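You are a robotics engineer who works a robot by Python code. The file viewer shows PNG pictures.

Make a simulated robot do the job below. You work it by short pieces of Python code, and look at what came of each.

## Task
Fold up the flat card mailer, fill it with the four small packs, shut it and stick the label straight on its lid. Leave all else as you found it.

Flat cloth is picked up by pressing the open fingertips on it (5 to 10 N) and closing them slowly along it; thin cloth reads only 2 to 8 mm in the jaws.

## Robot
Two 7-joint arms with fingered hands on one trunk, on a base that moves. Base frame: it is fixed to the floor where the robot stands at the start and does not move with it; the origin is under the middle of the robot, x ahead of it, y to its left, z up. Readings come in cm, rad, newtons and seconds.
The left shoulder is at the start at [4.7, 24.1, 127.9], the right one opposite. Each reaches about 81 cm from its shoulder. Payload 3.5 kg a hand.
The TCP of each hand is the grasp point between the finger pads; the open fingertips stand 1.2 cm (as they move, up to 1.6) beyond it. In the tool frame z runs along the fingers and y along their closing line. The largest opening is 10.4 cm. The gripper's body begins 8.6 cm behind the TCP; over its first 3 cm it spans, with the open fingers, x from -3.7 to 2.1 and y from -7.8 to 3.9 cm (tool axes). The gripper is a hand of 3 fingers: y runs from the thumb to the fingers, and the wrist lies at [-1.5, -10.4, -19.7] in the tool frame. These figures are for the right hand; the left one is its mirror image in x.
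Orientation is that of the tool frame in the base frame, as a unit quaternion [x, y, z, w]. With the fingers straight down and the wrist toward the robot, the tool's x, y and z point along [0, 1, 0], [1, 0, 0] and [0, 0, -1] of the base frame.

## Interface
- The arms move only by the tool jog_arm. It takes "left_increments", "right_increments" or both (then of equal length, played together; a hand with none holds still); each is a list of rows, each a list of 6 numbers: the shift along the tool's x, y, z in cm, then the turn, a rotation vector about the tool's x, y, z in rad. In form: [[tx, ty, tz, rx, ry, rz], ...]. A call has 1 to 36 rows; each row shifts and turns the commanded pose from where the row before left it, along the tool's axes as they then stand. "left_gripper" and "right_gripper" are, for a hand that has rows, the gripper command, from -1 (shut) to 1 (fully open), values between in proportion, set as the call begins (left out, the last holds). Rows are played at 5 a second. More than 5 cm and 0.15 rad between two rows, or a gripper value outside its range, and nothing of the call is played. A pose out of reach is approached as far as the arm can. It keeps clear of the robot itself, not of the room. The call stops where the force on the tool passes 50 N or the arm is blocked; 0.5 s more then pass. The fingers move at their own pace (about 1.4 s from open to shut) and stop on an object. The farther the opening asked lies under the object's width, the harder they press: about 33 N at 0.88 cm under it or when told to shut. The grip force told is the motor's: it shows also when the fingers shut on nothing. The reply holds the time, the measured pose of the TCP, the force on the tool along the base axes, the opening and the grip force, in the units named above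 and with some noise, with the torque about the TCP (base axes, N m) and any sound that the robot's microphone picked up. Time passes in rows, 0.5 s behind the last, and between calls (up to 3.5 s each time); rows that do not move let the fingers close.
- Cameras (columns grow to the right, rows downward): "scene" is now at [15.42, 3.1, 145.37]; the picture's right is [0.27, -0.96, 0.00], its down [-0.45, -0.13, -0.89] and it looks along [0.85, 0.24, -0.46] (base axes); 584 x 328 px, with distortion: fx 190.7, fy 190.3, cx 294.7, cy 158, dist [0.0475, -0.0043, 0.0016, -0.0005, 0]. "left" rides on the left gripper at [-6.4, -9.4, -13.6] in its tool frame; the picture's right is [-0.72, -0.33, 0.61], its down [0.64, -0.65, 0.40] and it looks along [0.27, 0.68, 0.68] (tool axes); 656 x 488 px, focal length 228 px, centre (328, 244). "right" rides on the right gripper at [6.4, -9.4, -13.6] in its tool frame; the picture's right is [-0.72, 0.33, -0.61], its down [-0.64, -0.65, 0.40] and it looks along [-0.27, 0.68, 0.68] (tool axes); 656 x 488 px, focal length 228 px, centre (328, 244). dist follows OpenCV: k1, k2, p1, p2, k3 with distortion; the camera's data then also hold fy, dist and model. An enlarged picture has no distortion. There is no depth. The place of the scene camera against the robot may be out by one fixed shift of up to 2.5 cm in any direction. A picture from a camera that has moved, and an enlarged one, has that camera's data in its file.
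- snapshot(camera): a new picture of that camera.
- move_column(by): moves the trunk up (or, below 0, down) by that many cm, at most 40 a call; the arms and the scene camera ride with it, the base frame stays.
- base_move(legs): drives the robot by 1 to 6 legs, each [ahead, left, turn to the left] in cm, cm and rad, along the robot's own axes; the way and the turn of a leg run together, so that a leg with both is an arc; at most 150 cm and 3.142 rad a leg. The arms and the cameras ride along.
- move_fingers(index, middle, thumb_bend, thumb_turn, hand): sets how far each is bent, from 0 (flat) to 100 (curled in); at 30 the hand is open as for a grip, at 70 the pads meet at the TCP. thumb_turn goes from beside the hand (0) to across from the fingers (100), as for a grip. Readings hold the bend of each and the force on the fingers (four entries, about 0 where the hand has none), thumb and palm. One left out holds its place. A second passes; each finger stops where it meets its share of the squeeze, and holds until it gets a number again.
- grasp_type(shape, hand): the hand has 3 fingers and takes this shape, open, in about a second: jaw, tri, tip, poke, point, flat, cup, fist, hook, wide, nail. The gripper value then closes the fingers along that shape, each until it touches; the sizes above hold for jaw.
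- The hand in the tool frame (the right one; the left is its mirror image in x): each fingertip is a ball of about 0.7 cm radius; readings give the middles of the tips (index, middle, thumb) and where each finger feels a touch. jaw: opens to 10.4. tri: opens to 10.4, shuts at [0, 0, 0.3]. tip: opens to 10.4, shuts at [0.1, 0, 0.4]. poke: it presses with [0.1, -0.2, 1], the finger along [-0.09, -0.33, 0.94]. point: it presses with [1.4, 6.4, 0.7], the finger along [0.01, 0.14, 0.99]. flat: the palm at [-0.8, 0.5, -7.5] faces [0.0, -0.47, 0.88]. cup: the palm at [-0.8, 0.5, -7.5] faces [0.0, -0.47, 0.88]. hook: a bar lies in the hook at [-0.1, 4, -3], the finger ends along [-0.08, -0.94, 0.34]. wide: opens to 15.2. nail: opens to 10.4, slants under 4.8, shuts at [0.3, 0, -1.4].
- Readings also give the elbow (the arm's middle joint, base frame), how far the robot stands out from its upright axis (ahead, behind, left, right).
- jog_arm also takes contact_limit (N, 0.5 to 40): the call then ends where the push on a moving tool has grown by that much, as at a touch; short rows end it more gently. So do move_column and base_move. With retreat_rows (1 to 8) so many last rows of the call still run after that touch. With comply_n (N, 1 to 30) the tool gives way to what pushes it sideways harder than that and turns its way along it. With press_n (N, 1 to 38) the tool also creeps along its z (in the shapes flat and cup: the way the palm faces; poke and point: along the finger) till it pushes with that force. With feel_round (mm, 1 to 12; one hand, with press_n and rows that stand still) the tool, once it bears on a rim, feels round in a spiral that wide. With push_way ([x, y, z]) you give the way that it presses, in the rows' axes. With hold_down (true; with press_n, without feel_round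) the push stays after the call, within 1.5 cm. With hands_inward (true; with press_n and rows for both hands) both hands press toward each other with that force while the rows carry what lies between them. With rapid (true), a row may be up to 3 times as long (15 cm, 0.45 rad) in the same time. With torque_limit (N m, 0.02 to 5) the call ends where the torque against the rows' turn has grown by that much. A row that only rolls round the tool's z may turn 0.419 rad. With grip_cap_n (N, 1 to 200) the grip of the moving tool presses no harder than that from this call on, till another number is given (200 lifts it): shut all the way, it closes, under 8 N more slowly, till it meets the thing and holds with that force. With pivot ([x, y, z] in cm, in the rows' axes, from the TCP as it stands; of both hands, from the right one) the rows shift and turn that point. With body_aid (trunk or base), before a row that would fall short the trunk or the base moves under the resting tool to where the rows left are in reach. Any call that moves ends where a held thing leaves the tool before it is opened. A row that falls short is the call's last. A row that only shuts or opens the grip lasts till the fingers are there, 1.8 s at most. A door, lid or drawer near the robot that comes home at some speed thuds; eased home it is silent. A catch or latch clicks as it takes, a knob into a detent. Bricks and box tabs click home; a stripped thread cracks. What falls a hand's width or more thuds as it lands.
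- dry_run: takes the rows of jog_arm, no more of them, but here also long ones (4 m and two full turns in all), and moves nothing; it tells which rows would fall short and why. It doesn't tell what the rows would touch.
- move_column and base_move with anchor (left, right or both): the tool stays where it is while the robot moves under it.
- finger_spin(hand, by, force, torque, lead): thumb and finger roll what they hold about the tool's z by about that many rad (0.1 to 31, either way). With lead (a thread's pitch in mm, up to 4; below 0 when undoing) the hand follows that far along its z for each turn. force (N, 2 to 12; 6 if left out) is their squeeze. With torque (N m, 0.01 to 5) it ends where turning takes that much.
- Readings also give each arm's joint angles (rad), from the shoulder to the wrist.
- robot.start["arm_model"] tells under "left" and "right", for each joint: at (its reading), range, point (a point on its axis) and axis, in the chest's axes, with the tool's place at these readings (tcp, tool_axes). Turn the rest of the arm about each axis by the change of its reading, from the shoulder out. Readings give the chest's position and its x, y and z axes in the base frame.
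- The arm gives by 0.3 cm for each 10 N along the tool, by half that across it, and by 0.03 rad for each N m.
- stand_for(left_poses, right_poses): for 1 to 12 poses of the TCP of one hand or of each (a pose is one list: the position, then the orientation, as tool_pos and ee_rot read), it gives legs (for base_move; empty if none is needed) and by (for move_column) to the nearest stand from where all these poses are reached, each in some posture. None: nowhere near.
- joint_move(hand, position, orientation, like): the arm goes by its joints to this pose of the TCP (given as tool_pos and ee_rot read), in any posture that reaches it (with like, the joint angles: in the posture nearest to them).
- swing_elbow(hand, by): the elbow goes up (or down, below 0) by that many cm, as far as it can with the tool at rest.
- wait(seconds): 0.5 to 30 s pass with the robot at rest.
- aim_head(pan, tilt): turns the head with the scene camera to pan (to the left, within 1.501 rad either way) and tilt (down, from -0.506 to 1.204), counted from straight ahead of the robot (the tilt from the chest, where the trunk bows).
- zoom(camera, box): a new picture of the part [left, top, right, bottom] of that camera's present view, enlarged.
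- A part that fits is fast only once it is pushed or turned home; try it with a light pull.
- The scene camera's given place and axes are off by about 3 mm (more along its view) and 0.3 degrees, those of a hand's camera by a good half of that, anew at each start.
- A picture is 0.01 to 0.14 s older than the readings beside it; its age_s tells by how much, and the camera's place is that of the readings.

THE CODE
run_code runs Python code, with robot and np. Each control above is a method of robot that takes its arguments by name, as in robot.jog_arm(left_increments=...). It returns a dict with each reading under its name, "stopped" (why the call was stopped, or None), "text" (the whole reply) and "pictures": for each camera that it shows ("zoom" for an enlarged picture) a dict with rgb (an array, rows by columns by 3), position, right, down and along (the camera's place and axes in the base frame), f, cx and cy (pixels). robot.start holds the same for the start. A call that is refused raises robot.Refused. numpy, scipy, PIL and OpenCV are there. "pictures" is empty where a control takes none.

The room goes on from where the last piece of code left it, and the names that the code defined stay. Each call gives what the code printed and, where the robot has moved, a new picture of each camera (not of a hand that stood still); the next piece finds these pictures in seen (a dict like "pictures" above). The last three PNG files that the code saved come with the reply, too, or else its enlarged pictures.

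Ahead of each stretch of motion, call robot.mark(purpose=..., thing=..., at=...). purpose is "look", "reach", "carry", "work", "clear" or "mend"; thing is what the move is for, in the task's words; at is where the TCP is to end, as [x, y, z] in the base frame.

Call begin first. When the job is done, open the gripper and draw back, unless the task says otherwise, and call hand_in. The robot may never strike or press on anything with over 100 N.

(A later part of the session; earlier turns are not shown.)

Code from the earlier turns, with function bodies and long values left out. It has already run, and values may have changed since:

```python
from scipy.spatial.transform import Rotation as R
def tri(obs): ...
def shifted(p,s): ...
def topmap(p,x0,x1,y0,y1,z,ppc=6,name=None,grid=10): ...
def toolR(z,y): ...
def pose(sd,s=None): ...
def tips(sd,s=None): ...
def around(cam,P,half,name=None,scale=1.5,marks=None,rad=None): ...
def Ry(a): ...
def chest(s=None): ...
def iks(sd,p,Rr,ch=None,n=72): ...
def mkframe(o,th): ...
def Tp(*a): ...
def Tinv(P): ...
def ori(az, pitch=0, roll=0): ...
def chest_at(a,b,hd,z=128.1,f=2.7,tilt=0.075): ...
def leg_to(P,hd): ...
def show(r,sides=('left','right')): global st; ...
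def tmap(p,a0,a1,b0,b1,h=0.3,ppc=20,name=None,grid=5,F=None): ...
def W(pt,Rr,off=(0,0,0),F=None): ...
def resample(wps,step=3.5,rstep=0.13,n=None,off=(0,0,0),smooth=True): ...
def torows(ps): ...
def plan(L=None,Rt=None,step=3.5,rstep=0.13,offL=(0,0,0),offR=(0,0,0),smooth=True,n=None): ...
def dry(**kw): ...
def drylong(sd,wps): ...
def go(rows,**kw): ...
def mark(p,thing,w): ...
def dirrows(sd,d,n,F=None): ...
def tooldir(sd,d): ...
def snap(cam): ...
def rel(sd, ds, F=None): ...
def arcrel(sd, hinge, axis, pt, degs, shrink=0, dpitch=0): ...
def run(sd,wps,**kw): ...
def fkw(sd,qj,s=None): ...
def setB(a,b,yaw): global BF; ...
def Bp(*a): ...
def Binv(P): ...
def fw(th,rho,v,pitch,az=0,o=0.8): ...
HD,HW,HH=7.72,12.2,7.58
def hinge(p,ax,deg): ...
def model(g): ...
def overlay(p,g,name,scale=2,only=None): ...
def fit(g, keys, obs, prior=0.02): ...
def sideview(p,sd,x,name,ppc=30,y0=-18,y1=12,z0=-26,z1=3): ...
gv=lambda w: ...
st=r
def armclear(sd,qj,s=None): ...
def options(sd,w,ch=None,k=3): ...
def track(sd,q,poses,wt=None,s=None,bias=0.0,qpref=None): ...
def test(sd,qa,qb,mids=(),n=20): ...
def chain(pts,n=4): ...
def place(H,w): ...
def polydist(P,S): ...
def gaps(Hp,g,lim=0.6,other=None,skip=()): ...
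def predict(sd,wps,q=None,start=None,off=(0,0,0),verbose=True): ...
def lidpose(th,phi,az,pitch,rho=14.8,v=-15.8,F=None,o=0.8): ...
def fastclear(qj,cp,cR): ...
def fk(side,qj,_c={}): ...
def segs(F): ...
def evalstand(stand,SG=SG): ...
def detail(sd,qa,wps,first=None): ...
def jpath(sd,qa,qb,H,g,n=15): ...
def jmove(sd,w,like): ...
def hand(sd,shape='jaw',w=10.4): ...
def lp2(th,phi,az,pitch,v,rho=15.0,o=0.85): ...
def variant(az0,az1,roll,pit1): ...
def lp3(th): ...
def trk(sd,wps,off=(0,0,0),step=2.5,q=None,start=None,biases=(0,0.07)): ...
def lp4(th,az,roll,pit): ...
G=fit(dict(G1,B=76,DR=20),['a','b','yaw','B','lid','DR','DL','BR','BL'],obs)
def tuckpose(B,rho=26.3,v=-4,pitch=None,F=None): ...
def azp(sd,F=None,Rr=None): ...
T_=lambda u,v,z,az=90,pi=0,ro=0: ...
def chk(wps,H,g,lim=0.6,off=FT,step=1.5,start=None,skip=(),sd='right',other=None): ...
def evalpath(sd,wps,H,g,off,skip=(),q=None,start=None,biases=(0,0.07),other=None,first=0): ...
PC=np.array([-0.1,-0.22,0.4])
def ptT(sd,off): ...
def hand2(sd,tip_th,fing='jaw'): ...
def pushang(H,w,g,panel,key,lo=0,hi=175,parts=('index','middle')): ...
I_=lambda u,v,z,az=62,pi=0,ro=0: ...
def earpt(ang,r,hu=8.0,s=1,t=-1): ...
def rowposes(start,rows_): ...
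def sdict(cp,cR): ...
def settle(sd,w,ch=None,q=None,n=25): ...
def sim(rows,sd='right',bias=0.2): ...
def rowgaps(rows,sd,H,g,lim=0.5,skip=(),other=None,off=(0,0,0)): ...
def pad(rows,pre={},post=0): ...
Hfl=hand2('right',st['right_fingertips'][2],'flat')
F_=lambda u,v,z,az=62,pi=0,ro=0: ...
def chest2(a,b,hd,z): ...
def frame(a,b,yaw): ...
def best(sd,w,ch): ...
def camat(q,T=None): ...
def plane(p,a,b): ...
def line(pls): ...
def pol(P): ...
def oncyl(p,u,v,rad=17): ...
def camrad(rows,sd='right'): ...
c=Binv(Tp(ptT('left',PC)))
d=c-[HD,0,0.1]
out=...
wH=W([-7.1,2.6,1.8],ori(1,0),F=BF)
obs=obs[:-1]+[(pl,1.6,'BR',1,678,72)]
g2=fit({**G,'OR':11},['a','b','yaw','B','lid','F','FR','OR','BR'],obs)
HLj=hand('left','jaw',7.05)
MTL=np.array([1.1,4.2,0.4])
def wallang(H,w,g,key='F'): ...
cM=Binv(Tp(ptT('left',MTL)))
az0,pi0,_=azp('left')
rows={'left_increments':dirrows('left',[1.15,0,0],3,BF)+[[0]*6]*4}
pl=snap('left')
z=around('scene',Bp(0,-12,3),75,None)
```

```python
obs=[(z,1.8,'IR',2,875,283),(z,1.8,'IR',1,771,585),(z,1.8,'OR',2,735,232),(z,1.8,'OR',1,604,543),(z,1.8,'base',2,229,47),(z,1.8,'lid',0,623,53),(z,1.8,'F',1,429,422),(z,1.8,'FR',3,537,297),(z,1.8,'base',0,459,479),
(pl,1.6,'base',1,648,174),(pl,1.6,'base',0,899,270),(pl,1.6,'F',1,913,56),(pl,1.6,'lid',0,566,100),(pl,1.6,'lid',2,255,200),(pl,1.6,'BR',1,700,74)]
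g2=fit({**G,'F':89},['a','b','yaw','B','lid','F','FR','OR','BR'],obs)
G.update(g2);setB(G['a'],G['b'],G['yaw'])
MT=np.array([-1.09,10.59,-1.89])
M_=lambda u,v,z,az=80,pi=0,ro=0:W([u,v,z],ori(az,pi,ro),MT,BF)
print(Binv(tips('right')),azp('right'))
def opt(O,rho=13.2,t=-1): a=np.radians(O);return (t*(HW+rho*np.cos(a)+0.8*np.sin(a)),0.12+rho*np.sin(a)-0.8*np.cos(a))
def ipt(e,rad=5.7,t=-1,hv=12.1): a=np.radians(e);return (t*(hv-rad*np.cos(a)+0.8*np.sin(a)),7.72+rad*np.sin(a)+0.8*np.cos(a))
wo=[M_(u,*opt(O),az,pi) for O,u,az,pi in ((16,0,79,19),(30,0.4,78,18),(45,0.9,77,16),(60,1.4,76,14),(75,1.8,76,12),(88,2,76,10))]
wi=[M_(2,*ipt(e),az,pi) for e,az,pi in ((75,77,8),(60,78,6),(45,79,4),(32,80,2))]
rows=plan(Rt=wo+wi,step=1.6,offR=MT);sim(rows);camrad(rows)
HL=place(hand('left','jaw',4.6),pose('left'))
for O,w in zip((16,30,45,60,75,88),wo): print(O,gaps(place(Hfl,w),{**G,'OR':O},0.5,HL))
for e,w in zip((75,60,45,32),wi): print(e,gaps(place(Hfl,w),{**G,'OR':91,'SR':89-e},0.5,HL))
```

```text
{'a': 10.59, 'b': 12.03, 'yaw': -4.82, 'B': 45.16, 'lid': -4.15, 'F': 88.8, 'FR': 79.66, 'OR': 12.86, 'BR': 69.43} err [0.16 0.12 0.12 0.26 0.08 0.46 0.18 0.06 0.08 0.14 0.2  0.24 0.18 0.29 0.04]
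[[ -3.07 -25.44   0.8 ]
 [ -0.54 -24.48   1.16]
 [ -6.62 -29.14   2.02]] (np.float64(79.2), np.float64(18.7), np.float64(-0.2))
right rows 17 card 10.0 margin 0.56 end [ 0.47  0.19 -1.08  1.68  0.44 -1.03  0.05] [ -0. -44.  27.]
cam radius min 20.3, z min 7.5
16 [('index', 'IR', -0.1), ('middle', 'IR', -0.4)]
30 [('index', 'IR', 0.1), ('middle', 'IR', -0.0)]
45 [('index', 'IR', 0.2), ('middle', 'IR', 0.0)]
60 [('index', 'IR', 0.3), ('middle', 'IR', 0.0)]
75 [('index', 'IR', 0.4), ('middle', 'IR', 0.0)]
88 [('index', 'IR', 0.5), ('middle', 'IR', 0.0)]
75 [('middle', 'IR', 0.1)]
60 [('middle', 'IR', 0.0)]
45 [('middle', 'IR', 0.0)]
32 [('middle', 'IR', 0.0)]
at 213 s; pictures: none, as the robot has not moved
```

```python
mark('work','right side wall of the mailer',wo[-1])
rows=plan(Rt=wo,step=1.5,offR=MT);rows=pad(rows,post=2)
r=go(rows)
print(Binv(tips('right')))
pl=snap('left');pr=snap('right');z=around('scene',Bp(0,-10,6),70,None)
g={**G,'OR':88,'FR':88,'BR':88}
overlay(z,g,'o.png',1.8);overlay(pl,g,'l.png',1.6);overlay(pr,g,'r.png',1.6)
```

```text
t 216.2 stopped: None
  + left_mean force [0.69, 0.59, 20.91]
  + left_still pressing with 20
  + left_touch [[-0.9, 3.28, 1.22], [1.17, 2.16, 1.14], [-0.85, -2.55, -6.3]]
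  + right_mean force [0.03, -0.77, 0.24]
  + right_touch [None, [-0.72, 11.56, -1.87], None]
  + right joints allow a turn about the tool's z of [1.222, -4.014]
  right T [  7.15 -10.76   9.62] F [ 0.9 -1.  -0.3] w 0.01 g 0.1 flat [1.0, 0.0, 71.0, 0.0] ff [0.0, 0.9, 0.0, 0.1, 0.0, 0.0]
     tips [[8.96, -2.08, 13.35], [11.46, -1.62, 13.68], [4.9, -5.07, 15.25]] elb [  1. -52.  29.] q [ 0.47  0.48 -1.23  1.91  0.31 -0.8   0.35]
[[ -0.44 -14.19  13.35]
 [  2.02 -13.53  13.68]
 [ -4.23 -17.52  15.25]]
at 216 s; pictures: scene, right, o.png, l.png, r.png
```

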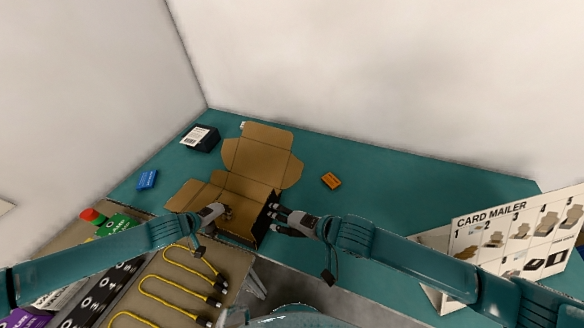

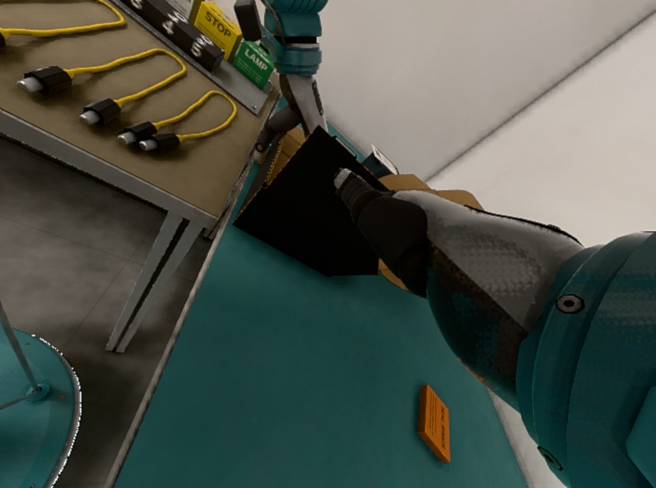

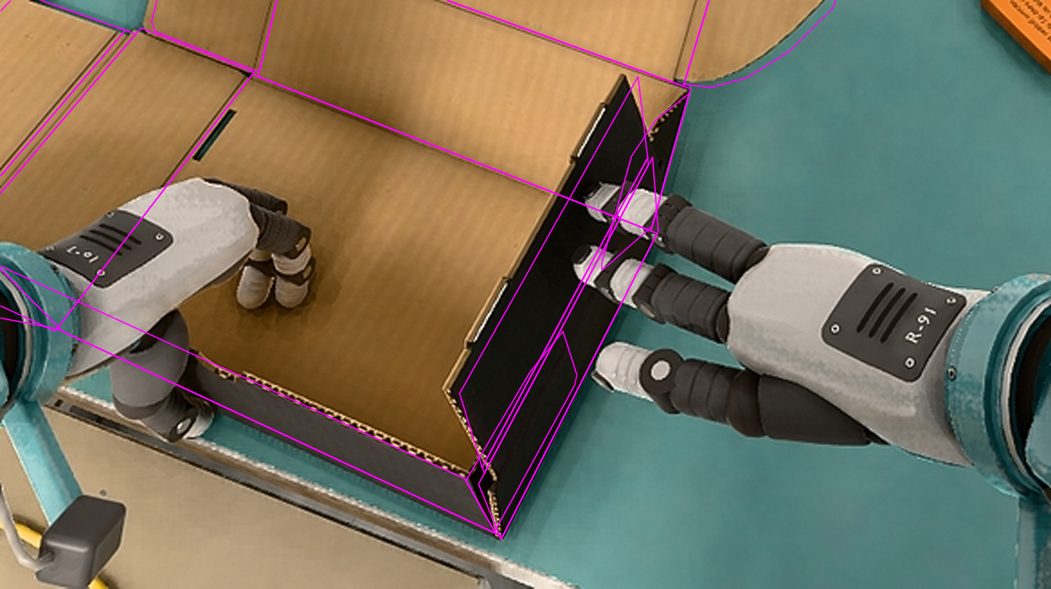

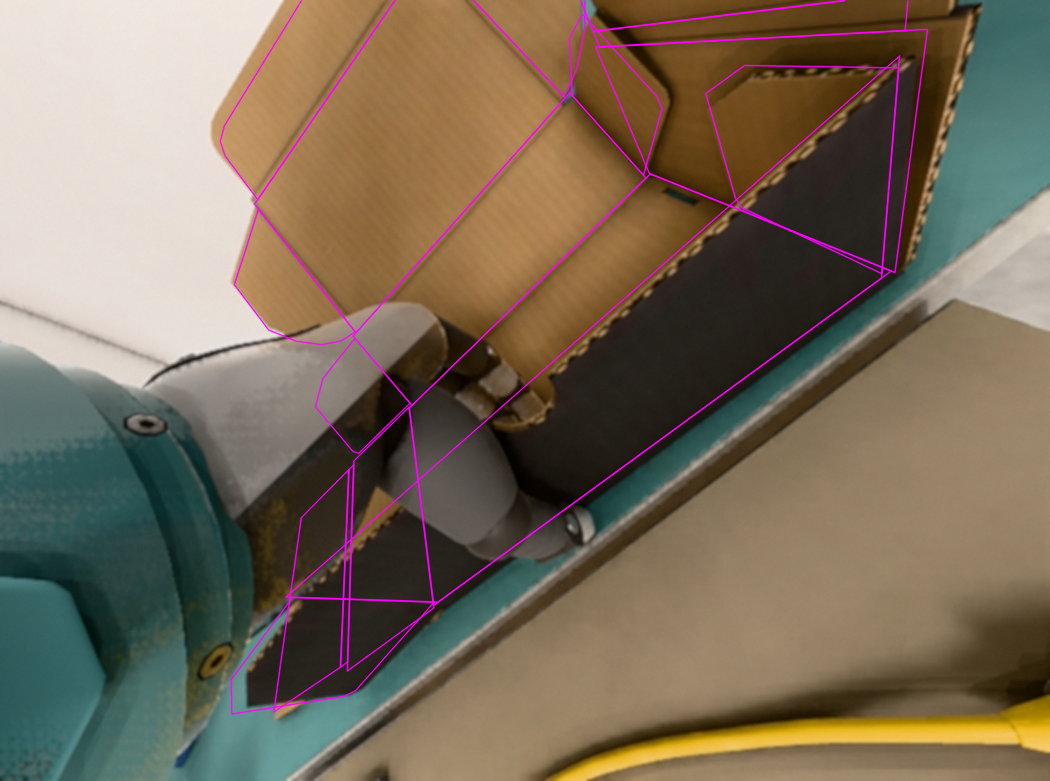

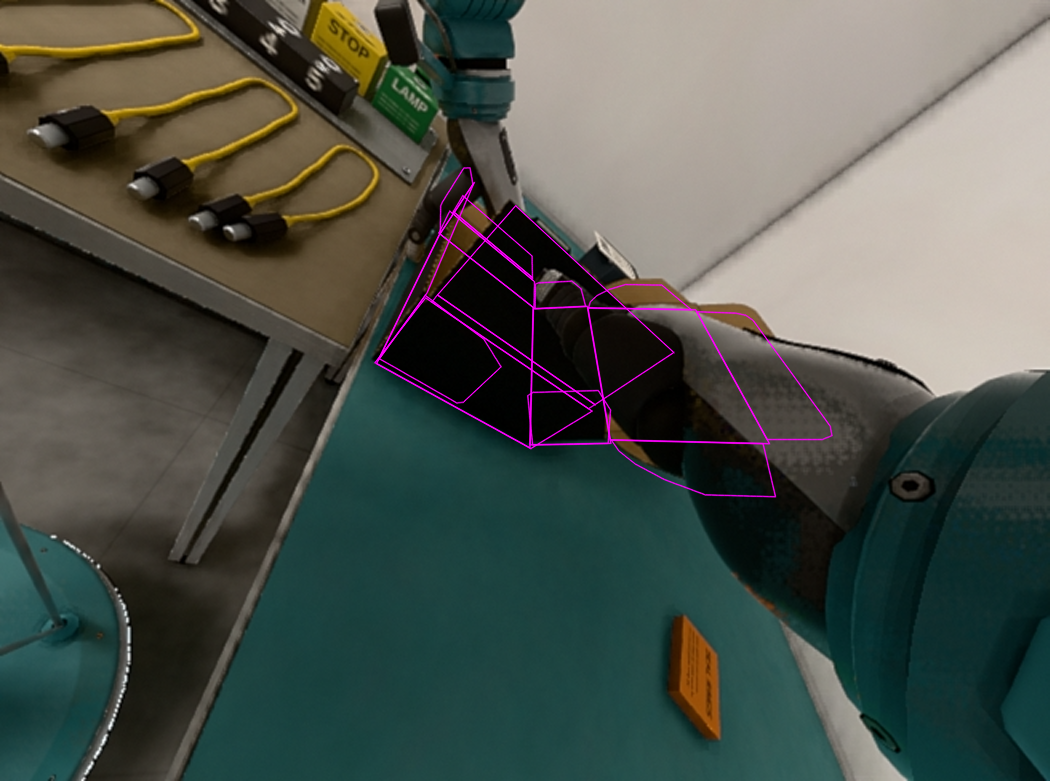

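```python
mark('work','right inner wall of the mailer',wi[-1])
rows=plan(Rt=wi,step=1.0,offR=MT);rows=pad(rows,post=2);sim(rows)
r=go(rows)
print(Binv(tips('right')))
pl=snap('left');pr=snap('right');z=around('scene',Bp(1,-10,6),50,'z.png',1.8)
g={**G,'OR':91,'FR':90,'BR':108,'SR':30,'IR':30}
overlay(z,g,'o.png',1.8);overlay(pl,g,'l.png',1.6)
```

```text
right rows 9 card 12.1 margin 0.59 end [ 0.47  0.19 -1.07  1.68  0.44 -1.03  0.04] [ -1. -44.  27.]
t 218.5 stopped: None
  + left_mean force [1.15, 0.89, 20.52]
  + left_still pressing with 20
  + left_touch [[-0.88, 3.29, 1.27], [1.1, 2.17, 1.08], [-0.77, -2.53, -6.25]]
  + right_mean force [-0.92, -1.91, 1.42]
  + right_touch [None, [-1.05, 10.89, -1.53], None]
  + right joints allow a turn about the tool's z of [1.047, -1.92]
  right T [ 8.37 -5.75  9.16] F [-0.1 -3.1  1.2] w 0.01 g 0.0 flat [1.0, 0.0, 71.0, 0.0] ff [0.0, 2.8, 0.0, 0.0, 0.0, 0.1]
     tips [[9.61, 3.47, 11.59], [12.1, 4.16, 11.47], [5.85, 0.49, 14.04]] elb [  4. -44.  30.] q [ 0.64  0.26 -1.29  1.68  0.49 -0.94  0.24]
[[ -0.25  -8.61  11.59]
 [  2.16  -7.72  11.47]
 [ -3.75 -11.9   14.04]]
at 219 s; pictures: scene, right, z.png, o.png, l.png
```

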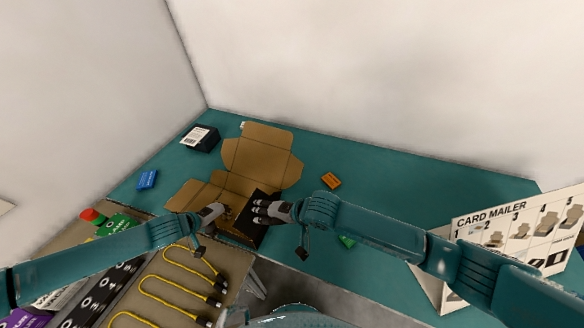

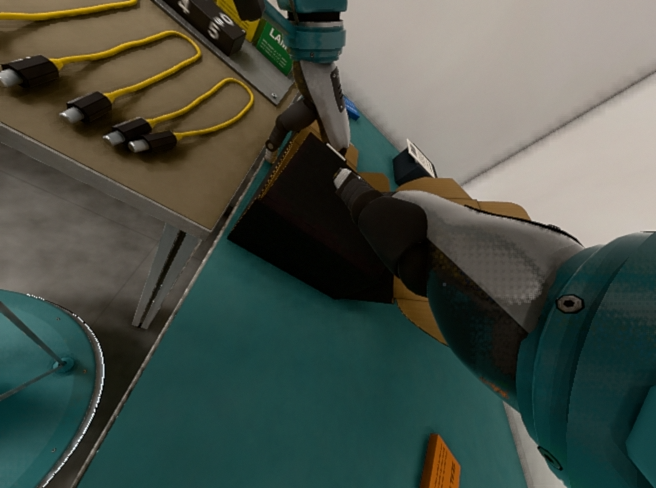

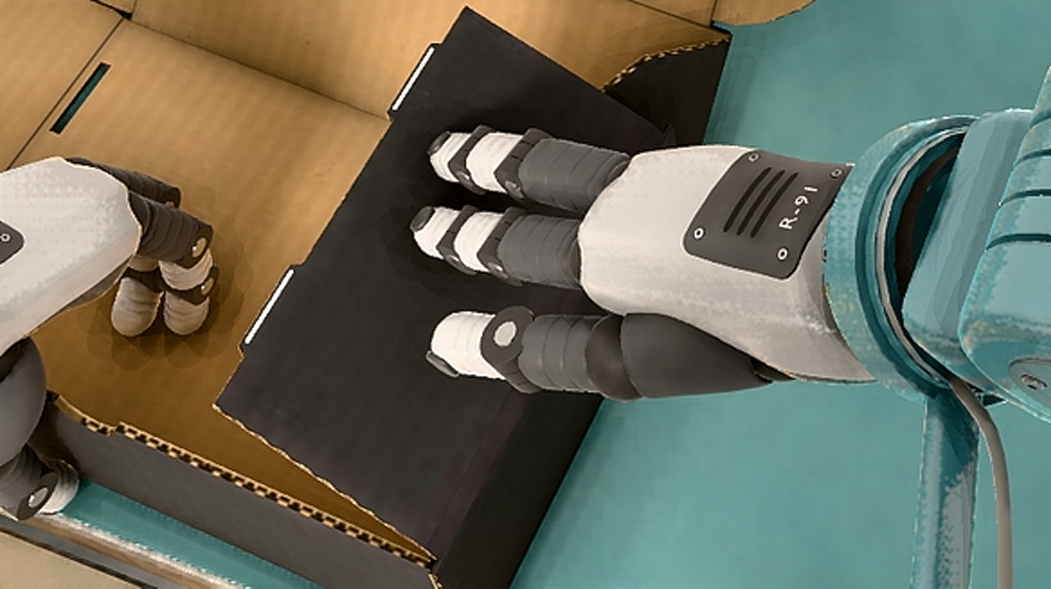

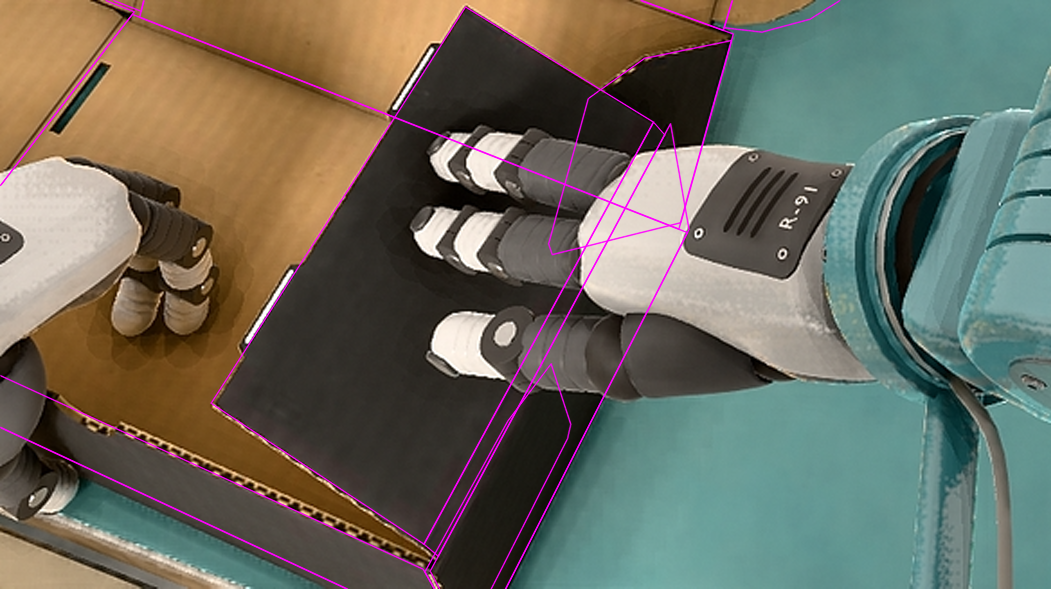

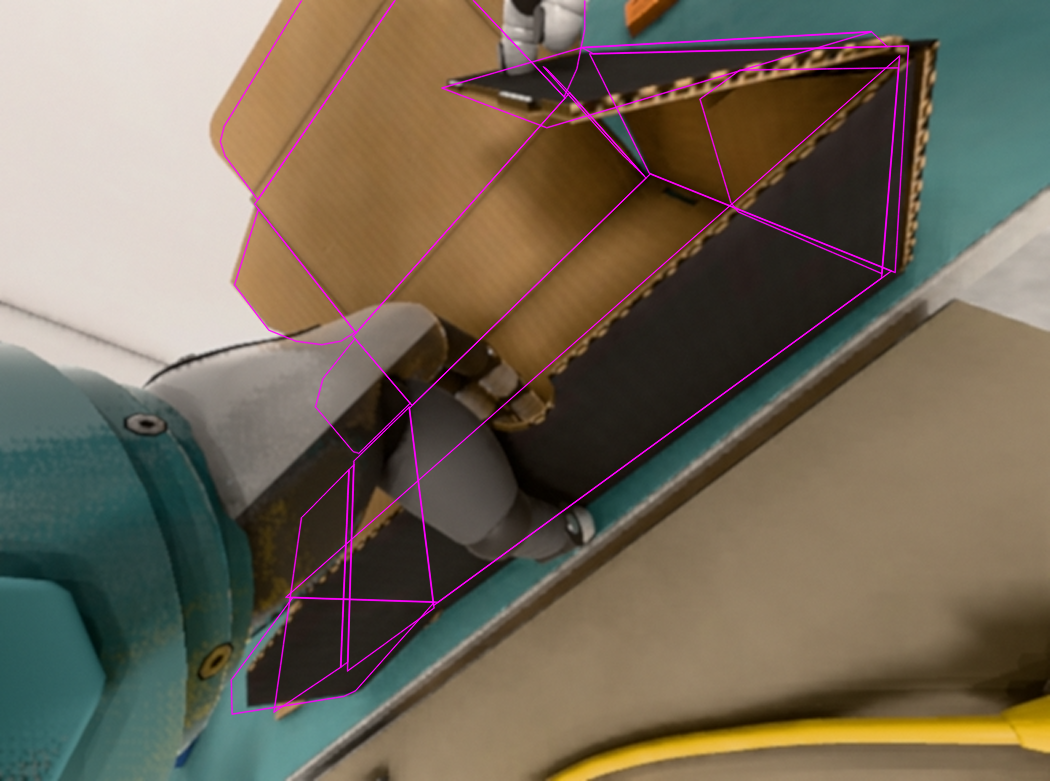

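```python
def mf(sd): return BF[1].inv().apply(st[sd+'_mean force']).round(2)
rows={'right_increments':dirrows('right',[0,0.0,-0.7],2,BF)+[[0]*6]*3}
r=go(rows);print('force box',mf('right'),Binv(tips('right')))
pl=snap('left');z=around('scene',Bp(1,-10,6),50,None)
g={**G,'OR':90,'FR':90,'BR':114,'SR':34,'IR':34}
overlay(z,g,'o.png',1.8);overlay(pl,g,'l.png',1.6)
```

```text
t 220.1 stopped: None
  + left_mean force [1.13, 0.83, 20.27]
  + left_still pressing with 20
  + left_touch [[-0.91, 3.28, 1.15], [1.07, 2.26, 1.14], [-0.78, -2.49, -6.21]]
  + right_mean force [0.15, -0.96, 2.68]
  + right_touch [None, [-0.98, 10.99, -1.62], None]
  + right joints allow a turn about the tool's z of [1.047, -1.92]
  right T [ 8.29 -5.75  8.57] F [ 0.9 -1.   1.9] w 0.01 g 0.1 flat [3.0, 0.0, 71.0, 0.0] ff [0.1, 2.1, 0.0, 0.1, 0.1, 0.1]
     tips [[9.55, 3.33, 10.86], [11.95, 4.24, 11.05], [5.76, 0.47, 13.46]] elb [  3. -45.  30.] q [ 0.63  0.26 -1.29  1.66  0.48 -0.92  0.24]
force box [ 0.53 -0.81  2.68] [[ -0.31  -8.76  10.86]
 [  2.01  -7.65  11.05]
 [ -3.85 -11.92  13.46]]
at 220 s; pictures: scene, right, o.png, l.png
```

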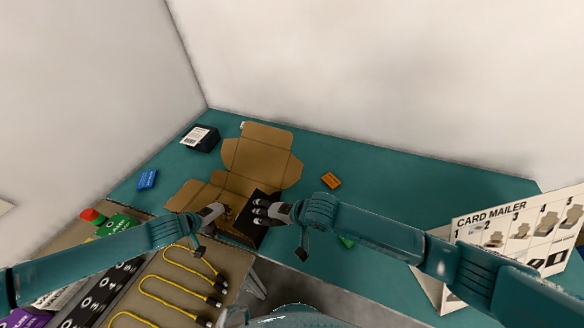

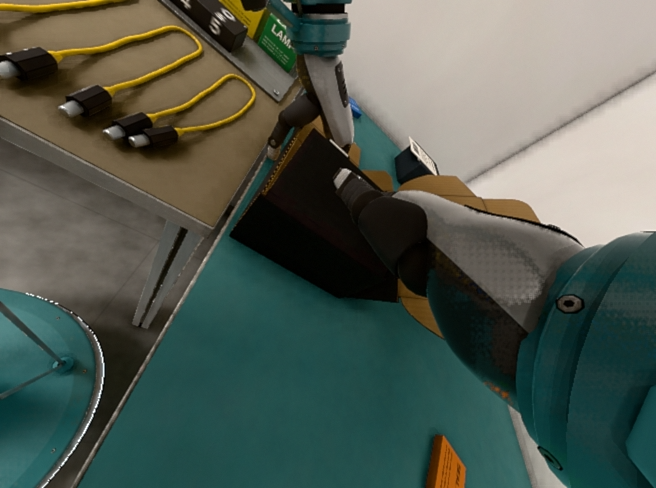

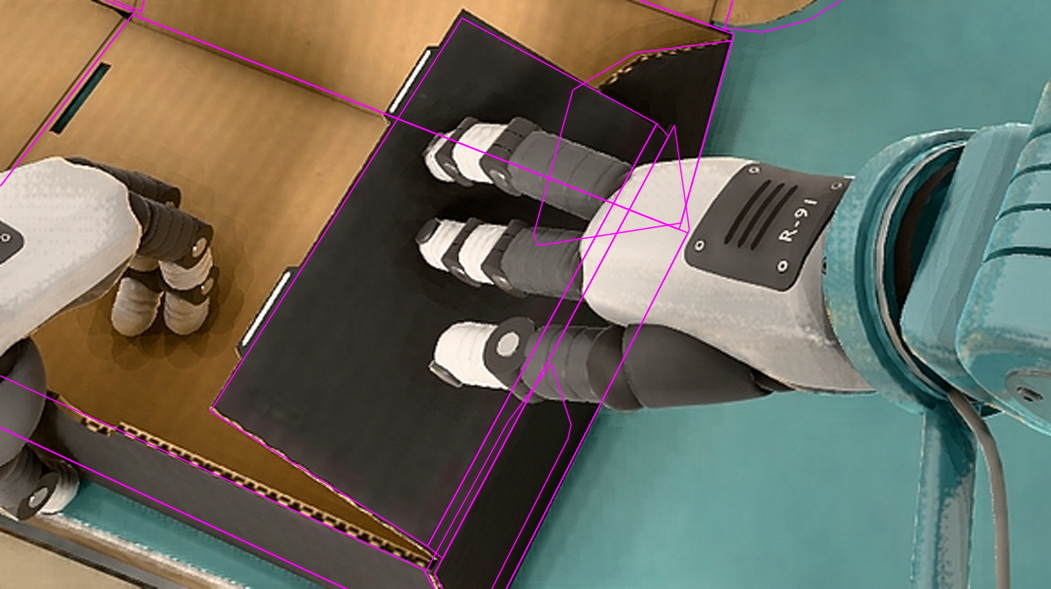

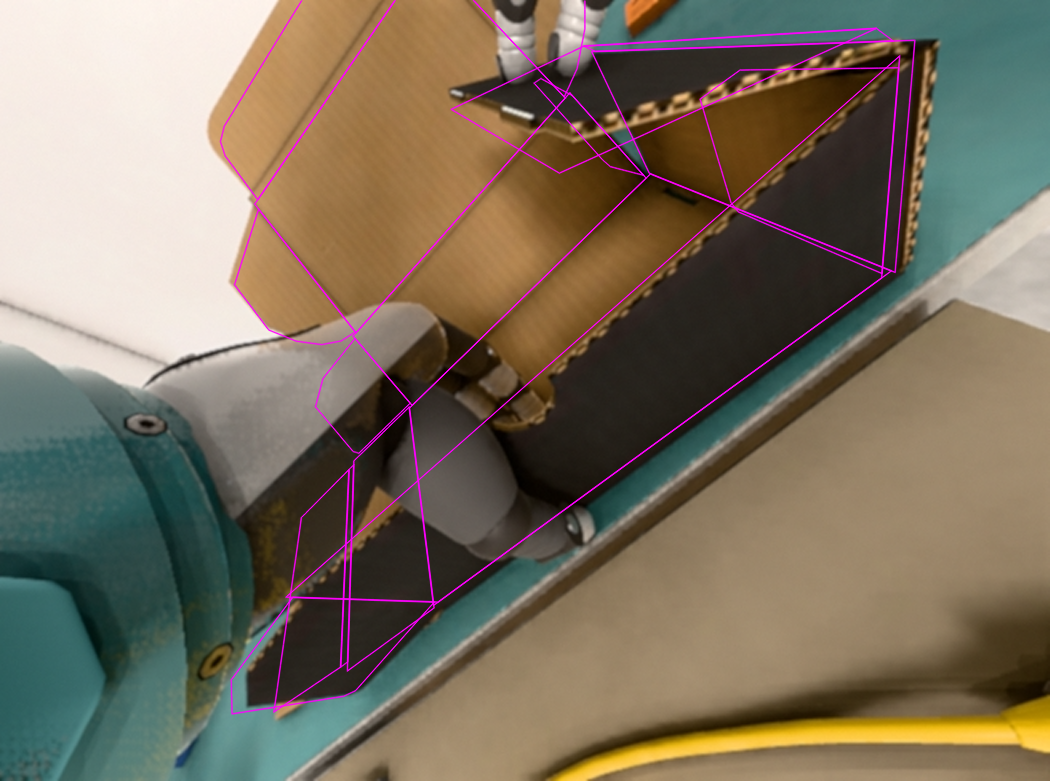

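```python
G.update(OR=90.5,FR=90,BR=110,SR=31,IR=32)
m=model(G);top=Binv(Tp(m['tuck'][3]));print('tuck top',top,Binv(Tp(m['tuck'][4])))
H5=hand('left','jaw',5.6);FT5=np.array([0.25,3.5,0.38])
L_=lambda u,v,z,az=0,pi=0,off=FT5:W([u,v,z],ori(az,pi),off,BF)
c=Binv(pose('left')[0])
wl=[W(c+[-0.9,0,3.5],ori(0,0),F=BF),W(c+[-1.2,0.3,9.5],ori(0,0),F=BF),L_(12,0,19.5),L_(25,-3.5,23),L_(31,-4,22),L_(31.6,-4,18)]
rl=plan(L=wl,step=3.3,offL=FT5);sim(rl,'left');HR=place(Hfl,pose('right'))
rowgaps(rl,'left',H5,{**G,'F':84},0.5,other=HR,off=FT5);dry(**rl)
```

```text
tuck top [29.48 -9.1  19.77] [29.48  9.1  19.77]
left rows 16 card 99.0 margin 0.39 end [ 1.11 -0.01 -0.56  0.55  0.51 -0.9  -0.06] [ 0.  7. 41.]
DRY: every row is in reach
left fingertips at the last pose, as now bent (base frame): [[107.7, 28.9, 95.7], [107.7, 30.8, 95.8], [101.9, 32.2, 96.0]]
at 220 s; pictures: scene
```

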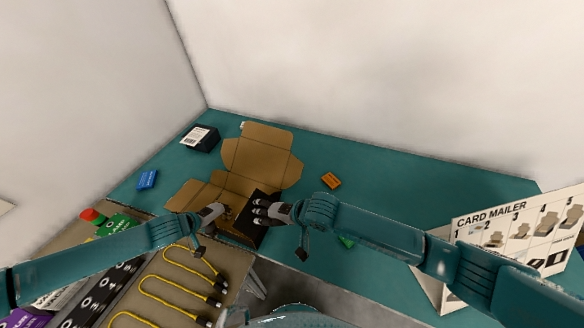

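```python
mark('reach','lid of the mailer',wl[-1])
r=robot.move_fingers(thumb_bend=44,hand='left');show(r);print('right force',mf('right'))
rows=plan(L=[W(c+[-0.3,0,1.5],ori(0,0),F=BF),W(c+[-0.9,0,5],ori(0,0),F=BF),W(c+[-0.9,0.2,10.3],ori(0,0),F=BF)],step=2.0)
r=go(pad(rows,post=0),left_gripper=gv(5.6));show(r,['right']);print(Binv(tips('right')),Binv(pose('left')[0]))
pl=snap('left');z=around('scene',Bp(1,-8,6),55,None)
overlay(z,{**G,'F':86},'o.png',1.8);overlay(pl,{**G,'F':86},'l.png',1.6)
```

```text
t 221.7 stopped: None
  + left_mean force [0.47, 0.7, 20.77]
  + left_touch [[-0.88, 3.36, 1.28], [1.05, 2.2, 1.09], None]
  + right_mean force [-0.45, -0.94, 2.68]
  + right_touch [None, [-1.0, 11.01, -1.64], None]
  left T [ 5.19 15.2   1.3 ] F [-0.3  0.4 21.4] w 5.92 g 10.3 fingers [51.0, 57.0, 46.0, 100.0] ff [19.7, 1.1, 0.0, 0.0, 0.0, 0.1]
     tips [[8.32, 14.51, 0.95], [7.66, 16.15, 1.07], [1.02, 15.71, 0.87]] elb [-27.  27.  36.] q [ 0.31  0.99 -1.06  1.71  0.25 -0.47  0.83]
  right T [ 8.29 -5.74  8.6 ] F [0.  0.  2.2] w 0.01 g 0.1 flat [2.0, 0.0, 71.0, 0.0] ff [0.0, 2.9, 0.0, 0.0, 0.1, 0.0]
     tips [[9.53, 3.37, 11.01], [11.94, 4.24, 11.11], [5.74, 0.47, 13.5]] elb [  3. -45.  30.] q [ 0.63  0.26 -1.29  1.66  0.48 -0.92  0.24]
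right force [-0.02 -1.04  2.68]
t 223.4 stopped: None
  + right_touch [None, [-1.05, 10.81, -1.42], None]
  + left joints allow a turn about the tool's z of [0.349, -1.571]
  left T [ 4.17 15.48 10.68] F [ 0.1 -0.7  0. ] w 5.57 g 0.2 jaw [49.0, 49.0, 50.0, 100.0] ff [0.1, 0.0, 0.0, 0.0, 0.0, 0.0]
     tips [[7.65, 14.8, 10.3], [7.76, 16.26, 10.25], [0.49, 15.79, 10.53]] elb [-28.  30.  42.] q [ 0.41  1.19 -1.04  2.05  0.46 -0.73  0.79]
t 223.4 stopped: None
  + right_touch [None, [-1.05, 10.81, -1.42], None]
  + left joints allow a turn about the tool's z of [0.349, -1.571]
  right T [ 8.32 -5.55  8.6 ] F [0.3 0.2 2.3] w 0.01 g 0.0 flat [1.0, 0.0, 71.0, 0.0] ff [0.1, 2.6, 0.0, 0.0, 0.0, 0.0]
     tips [[9.54, 3.62, 11.14], [11.96, 4.34, 10.94], [5.79, 0.67, 13.51]] elb [  3. -45.  30.] q [ 0.63  0.26 -1.29  1.66  0.48 -0.92  0.23]
[[ -0.34  -8.47  11.14]
 [  2.01  -7.55  10.94]
 [ -3.83 -11.72  13.51]] [-6.69  2.89 10.68]
at 223 s; pictures: scene, left, o.png, l.png
```

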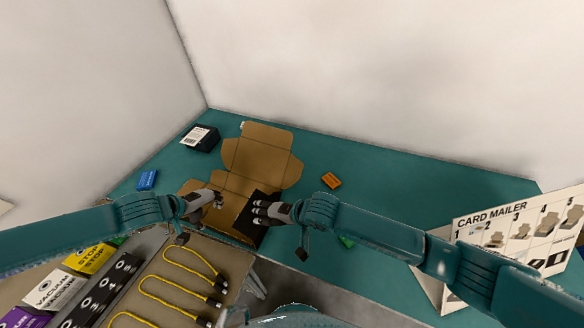

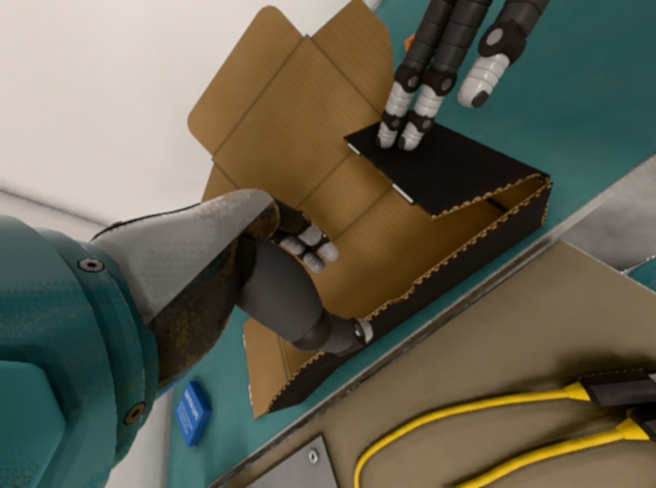

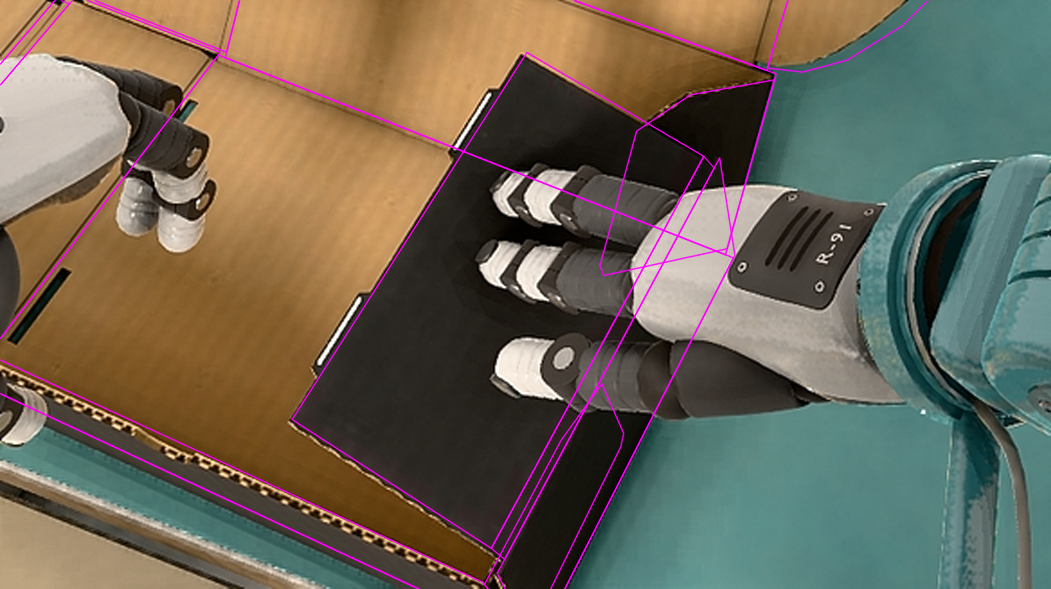

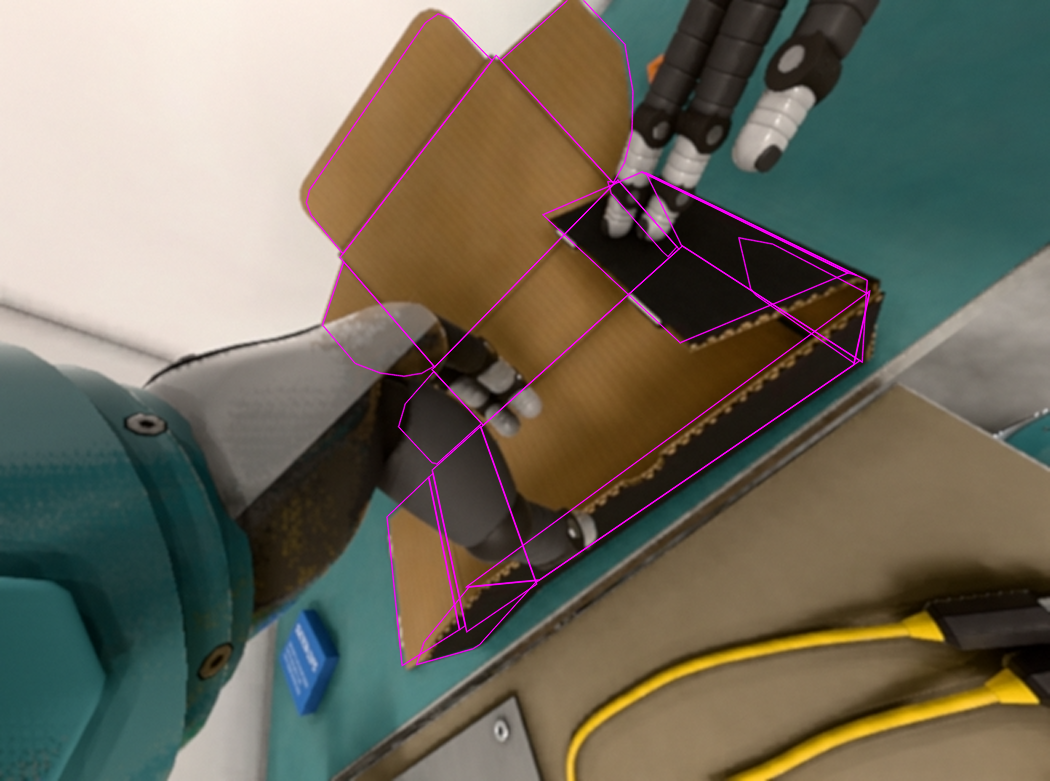

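```python
wl=[L_(6,1.5,16.5),L_(16,-1,20.5),L_(25,-3.5,23),L_(30.8,-4,22),L_(31.4,-4,18)]
rl=plan(L=wl,step=3.3,offL=FT5);sim(rl,'left');rowgaps(rl,'left',H5,{**G,'F':80},0.5,other=HR,off=FT5)
r=go(rl);print(Binv(tips('left')))
pl=snap('left');z=around('scene',Bp(14,-4,12),70,None)
overlay(z,{**G,'F':80},'o.png',1.8);overlay(pl,{**G,'F':80},'l.png',1.6)
```

```text
left rows 13 card 99.0 margin 0.40 end [ 1.09 -0.   -0.57  0.58  0.51 -0.91 -0.05] [-0.  8. 41.]
t 226.6 stopped: None
  + right_touch [None, [-0.96, 10.75, -1.56], None]
  + left joints allow a turn about the tool's z of [0.175, -0.698]
  left T [37.96  5.46 18.35] F [-0.6 -0.4 -0.4] w 5.57 g 0.0 jaw [49.0, 49.0, 50.0, 100.0] ff [0.1, 0.1, 0.1, 0.1, 0.1, 0.0]
     tips [[41.44, 4.76, 18.08], [41.57, 6.21, 18.01], [34.28, 5.79, 18.09]] elb [ 0. 10. 42.] q [ 1.18  0.09 -1.02  0.59  0.86 -0.83  0.1 ]
[[31.35 -4.66 18.08]
 [31.35 -3.2  18.01]
 [24.13 -4.23 18.09]]
at 227 s; pictures: scene, left, o.png, l.png
```

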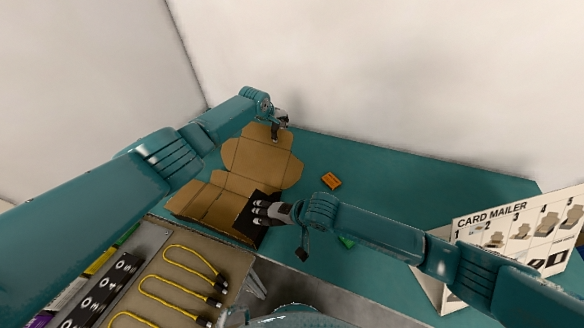

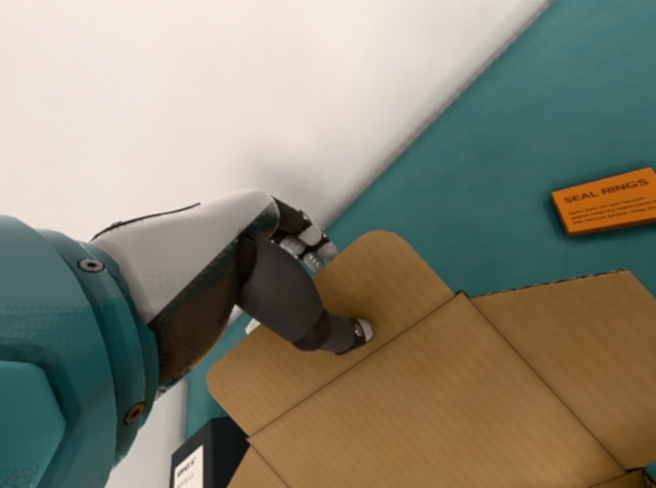

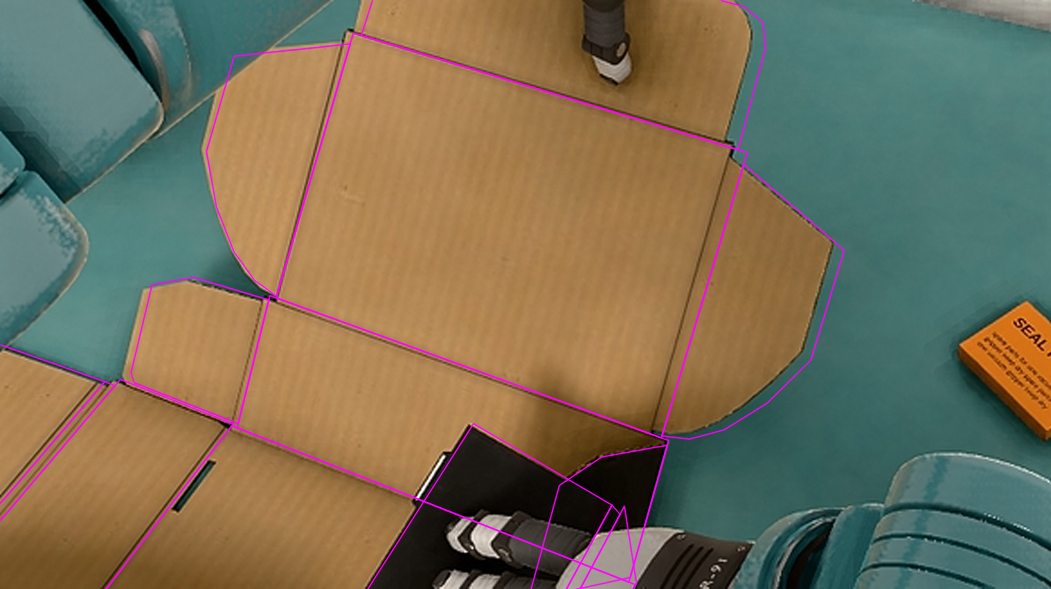

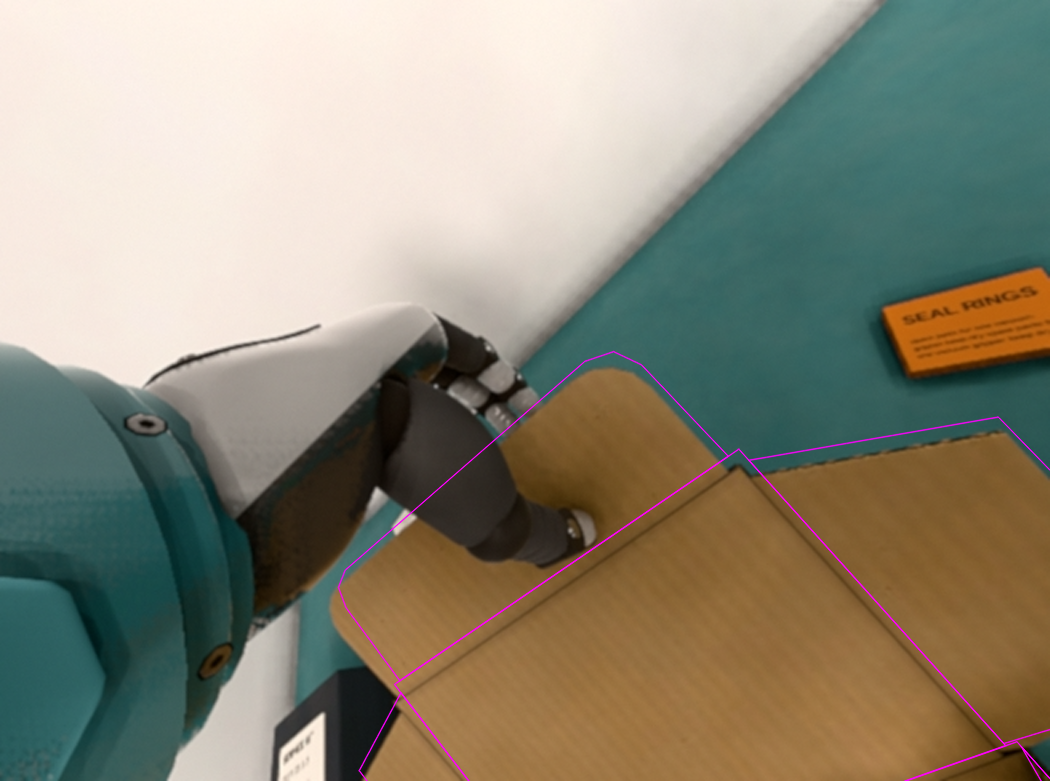

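```python
def edgept(ph,v=-4): 
    a=np.radians(ph);return (HD+29.15*np.cos(a)+np.interp(ph,[42,75,90],[0.55,0.45,0.8]),v,0.12+29.15*np.sin(a)-2.4)
wl=[L_(*edgept(ph)) for ph in (43,50,60,70,80,88)]
rl=plan(L=wl,step=1.8,offL=FT5);sim(rl,'left');rowgaps(rl,'left',H5,None,0.5,other=HR,off=FT5)
mark('work','back wall of the mailer',wl[-1])
r=go(pad(rl,post=3));show(r,['right']);print('L',mf('left'),'R',mf('right'),Binv(tips('left')),Binv(tips('right')))
pl=snap('left');pr=snap('right');z=around('scene',Bp(2,-7,7),55,'z.png',1.8)
g={**G,'F':80,'B':87,'lid':1,'BR':90}
overlay(pl,g,'l.png',1.6);overlay(pr,g,'r.png',1.6)
```

```text
left rows 14 card 99.0 margin 0.44 end [ 0.61  0.6  -0.54  2.08  0.63 -1.55  0.44] [-16.  22.  34.]
t 230.5 stopped: None
  + left_mean force [-0.26, 0.19, 0.28]
  + right_mean force [-0.33, -0.43, 1.97]
  + right_touch [None, [-0.92, 10.73, -1.44], None]
  + left joints allow a turn about the tool's z of [3.491, -2.269]
  left T [16.12  7.29 27.2 ] F [-0.   0.6 -0.2] w 5.63 g 0.0 jaw [48.0, 49.0, 50.0, 100.0] ff [0.1, 0.0, 0.0, 0.1, 0.1, 0.0]
     tips [[19.6, 6.42, 26.84], [19.73, 8.04, 26.88], [12.52, 7.67, 26.92]] elb [-15.  27.  41.] q [ 0.92  0.85 -0.98  2.08  0.78 -1.32  0.72]
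t 230.5 stopped: None
  + left_mean force [-0.26, 0.19, 0.28]
  + right_mean force [-0.33, -0.43, 1.97]
  + right_touch [None, [-0.92, 10.73, -1.44], None]
  + left joints allow a turn about the tool's z of [3.491, -2.269]
  right T [ 8.23 -5.76  8.34] F [-0.1 -1.5  0.9] w 0.01 g 0.0 flat [4.0, 0.0, 71.0, 0.0] ff [0.1, 2.0, 0.0, 0.0, 0.0, 0.0]
     tips [[9.39, 3.25, 10.51], [11.85, 4.14, 10.61], [5.69, 0.48, 13.21]] elb [  4. -44.  30.] q [ 0.64  0.26 -1.3   1.66  0.49 -0.92  0.25]
L [-0.32  0.07  0.28] R [-0.12 -0.53  1.97] [[ 9.45 -4.83 26.84]
 [ 9.44 -3.2  26.88]
 [ 2.29 -4.18 26.92]] [[ -0.46  -8.85  10.51]
 [  1.92  -7.75  10.61]
 [ -3.91 -11.92  13.21]]
at 230 s; pictures: scene, left, z.png, l.png, r.png
```

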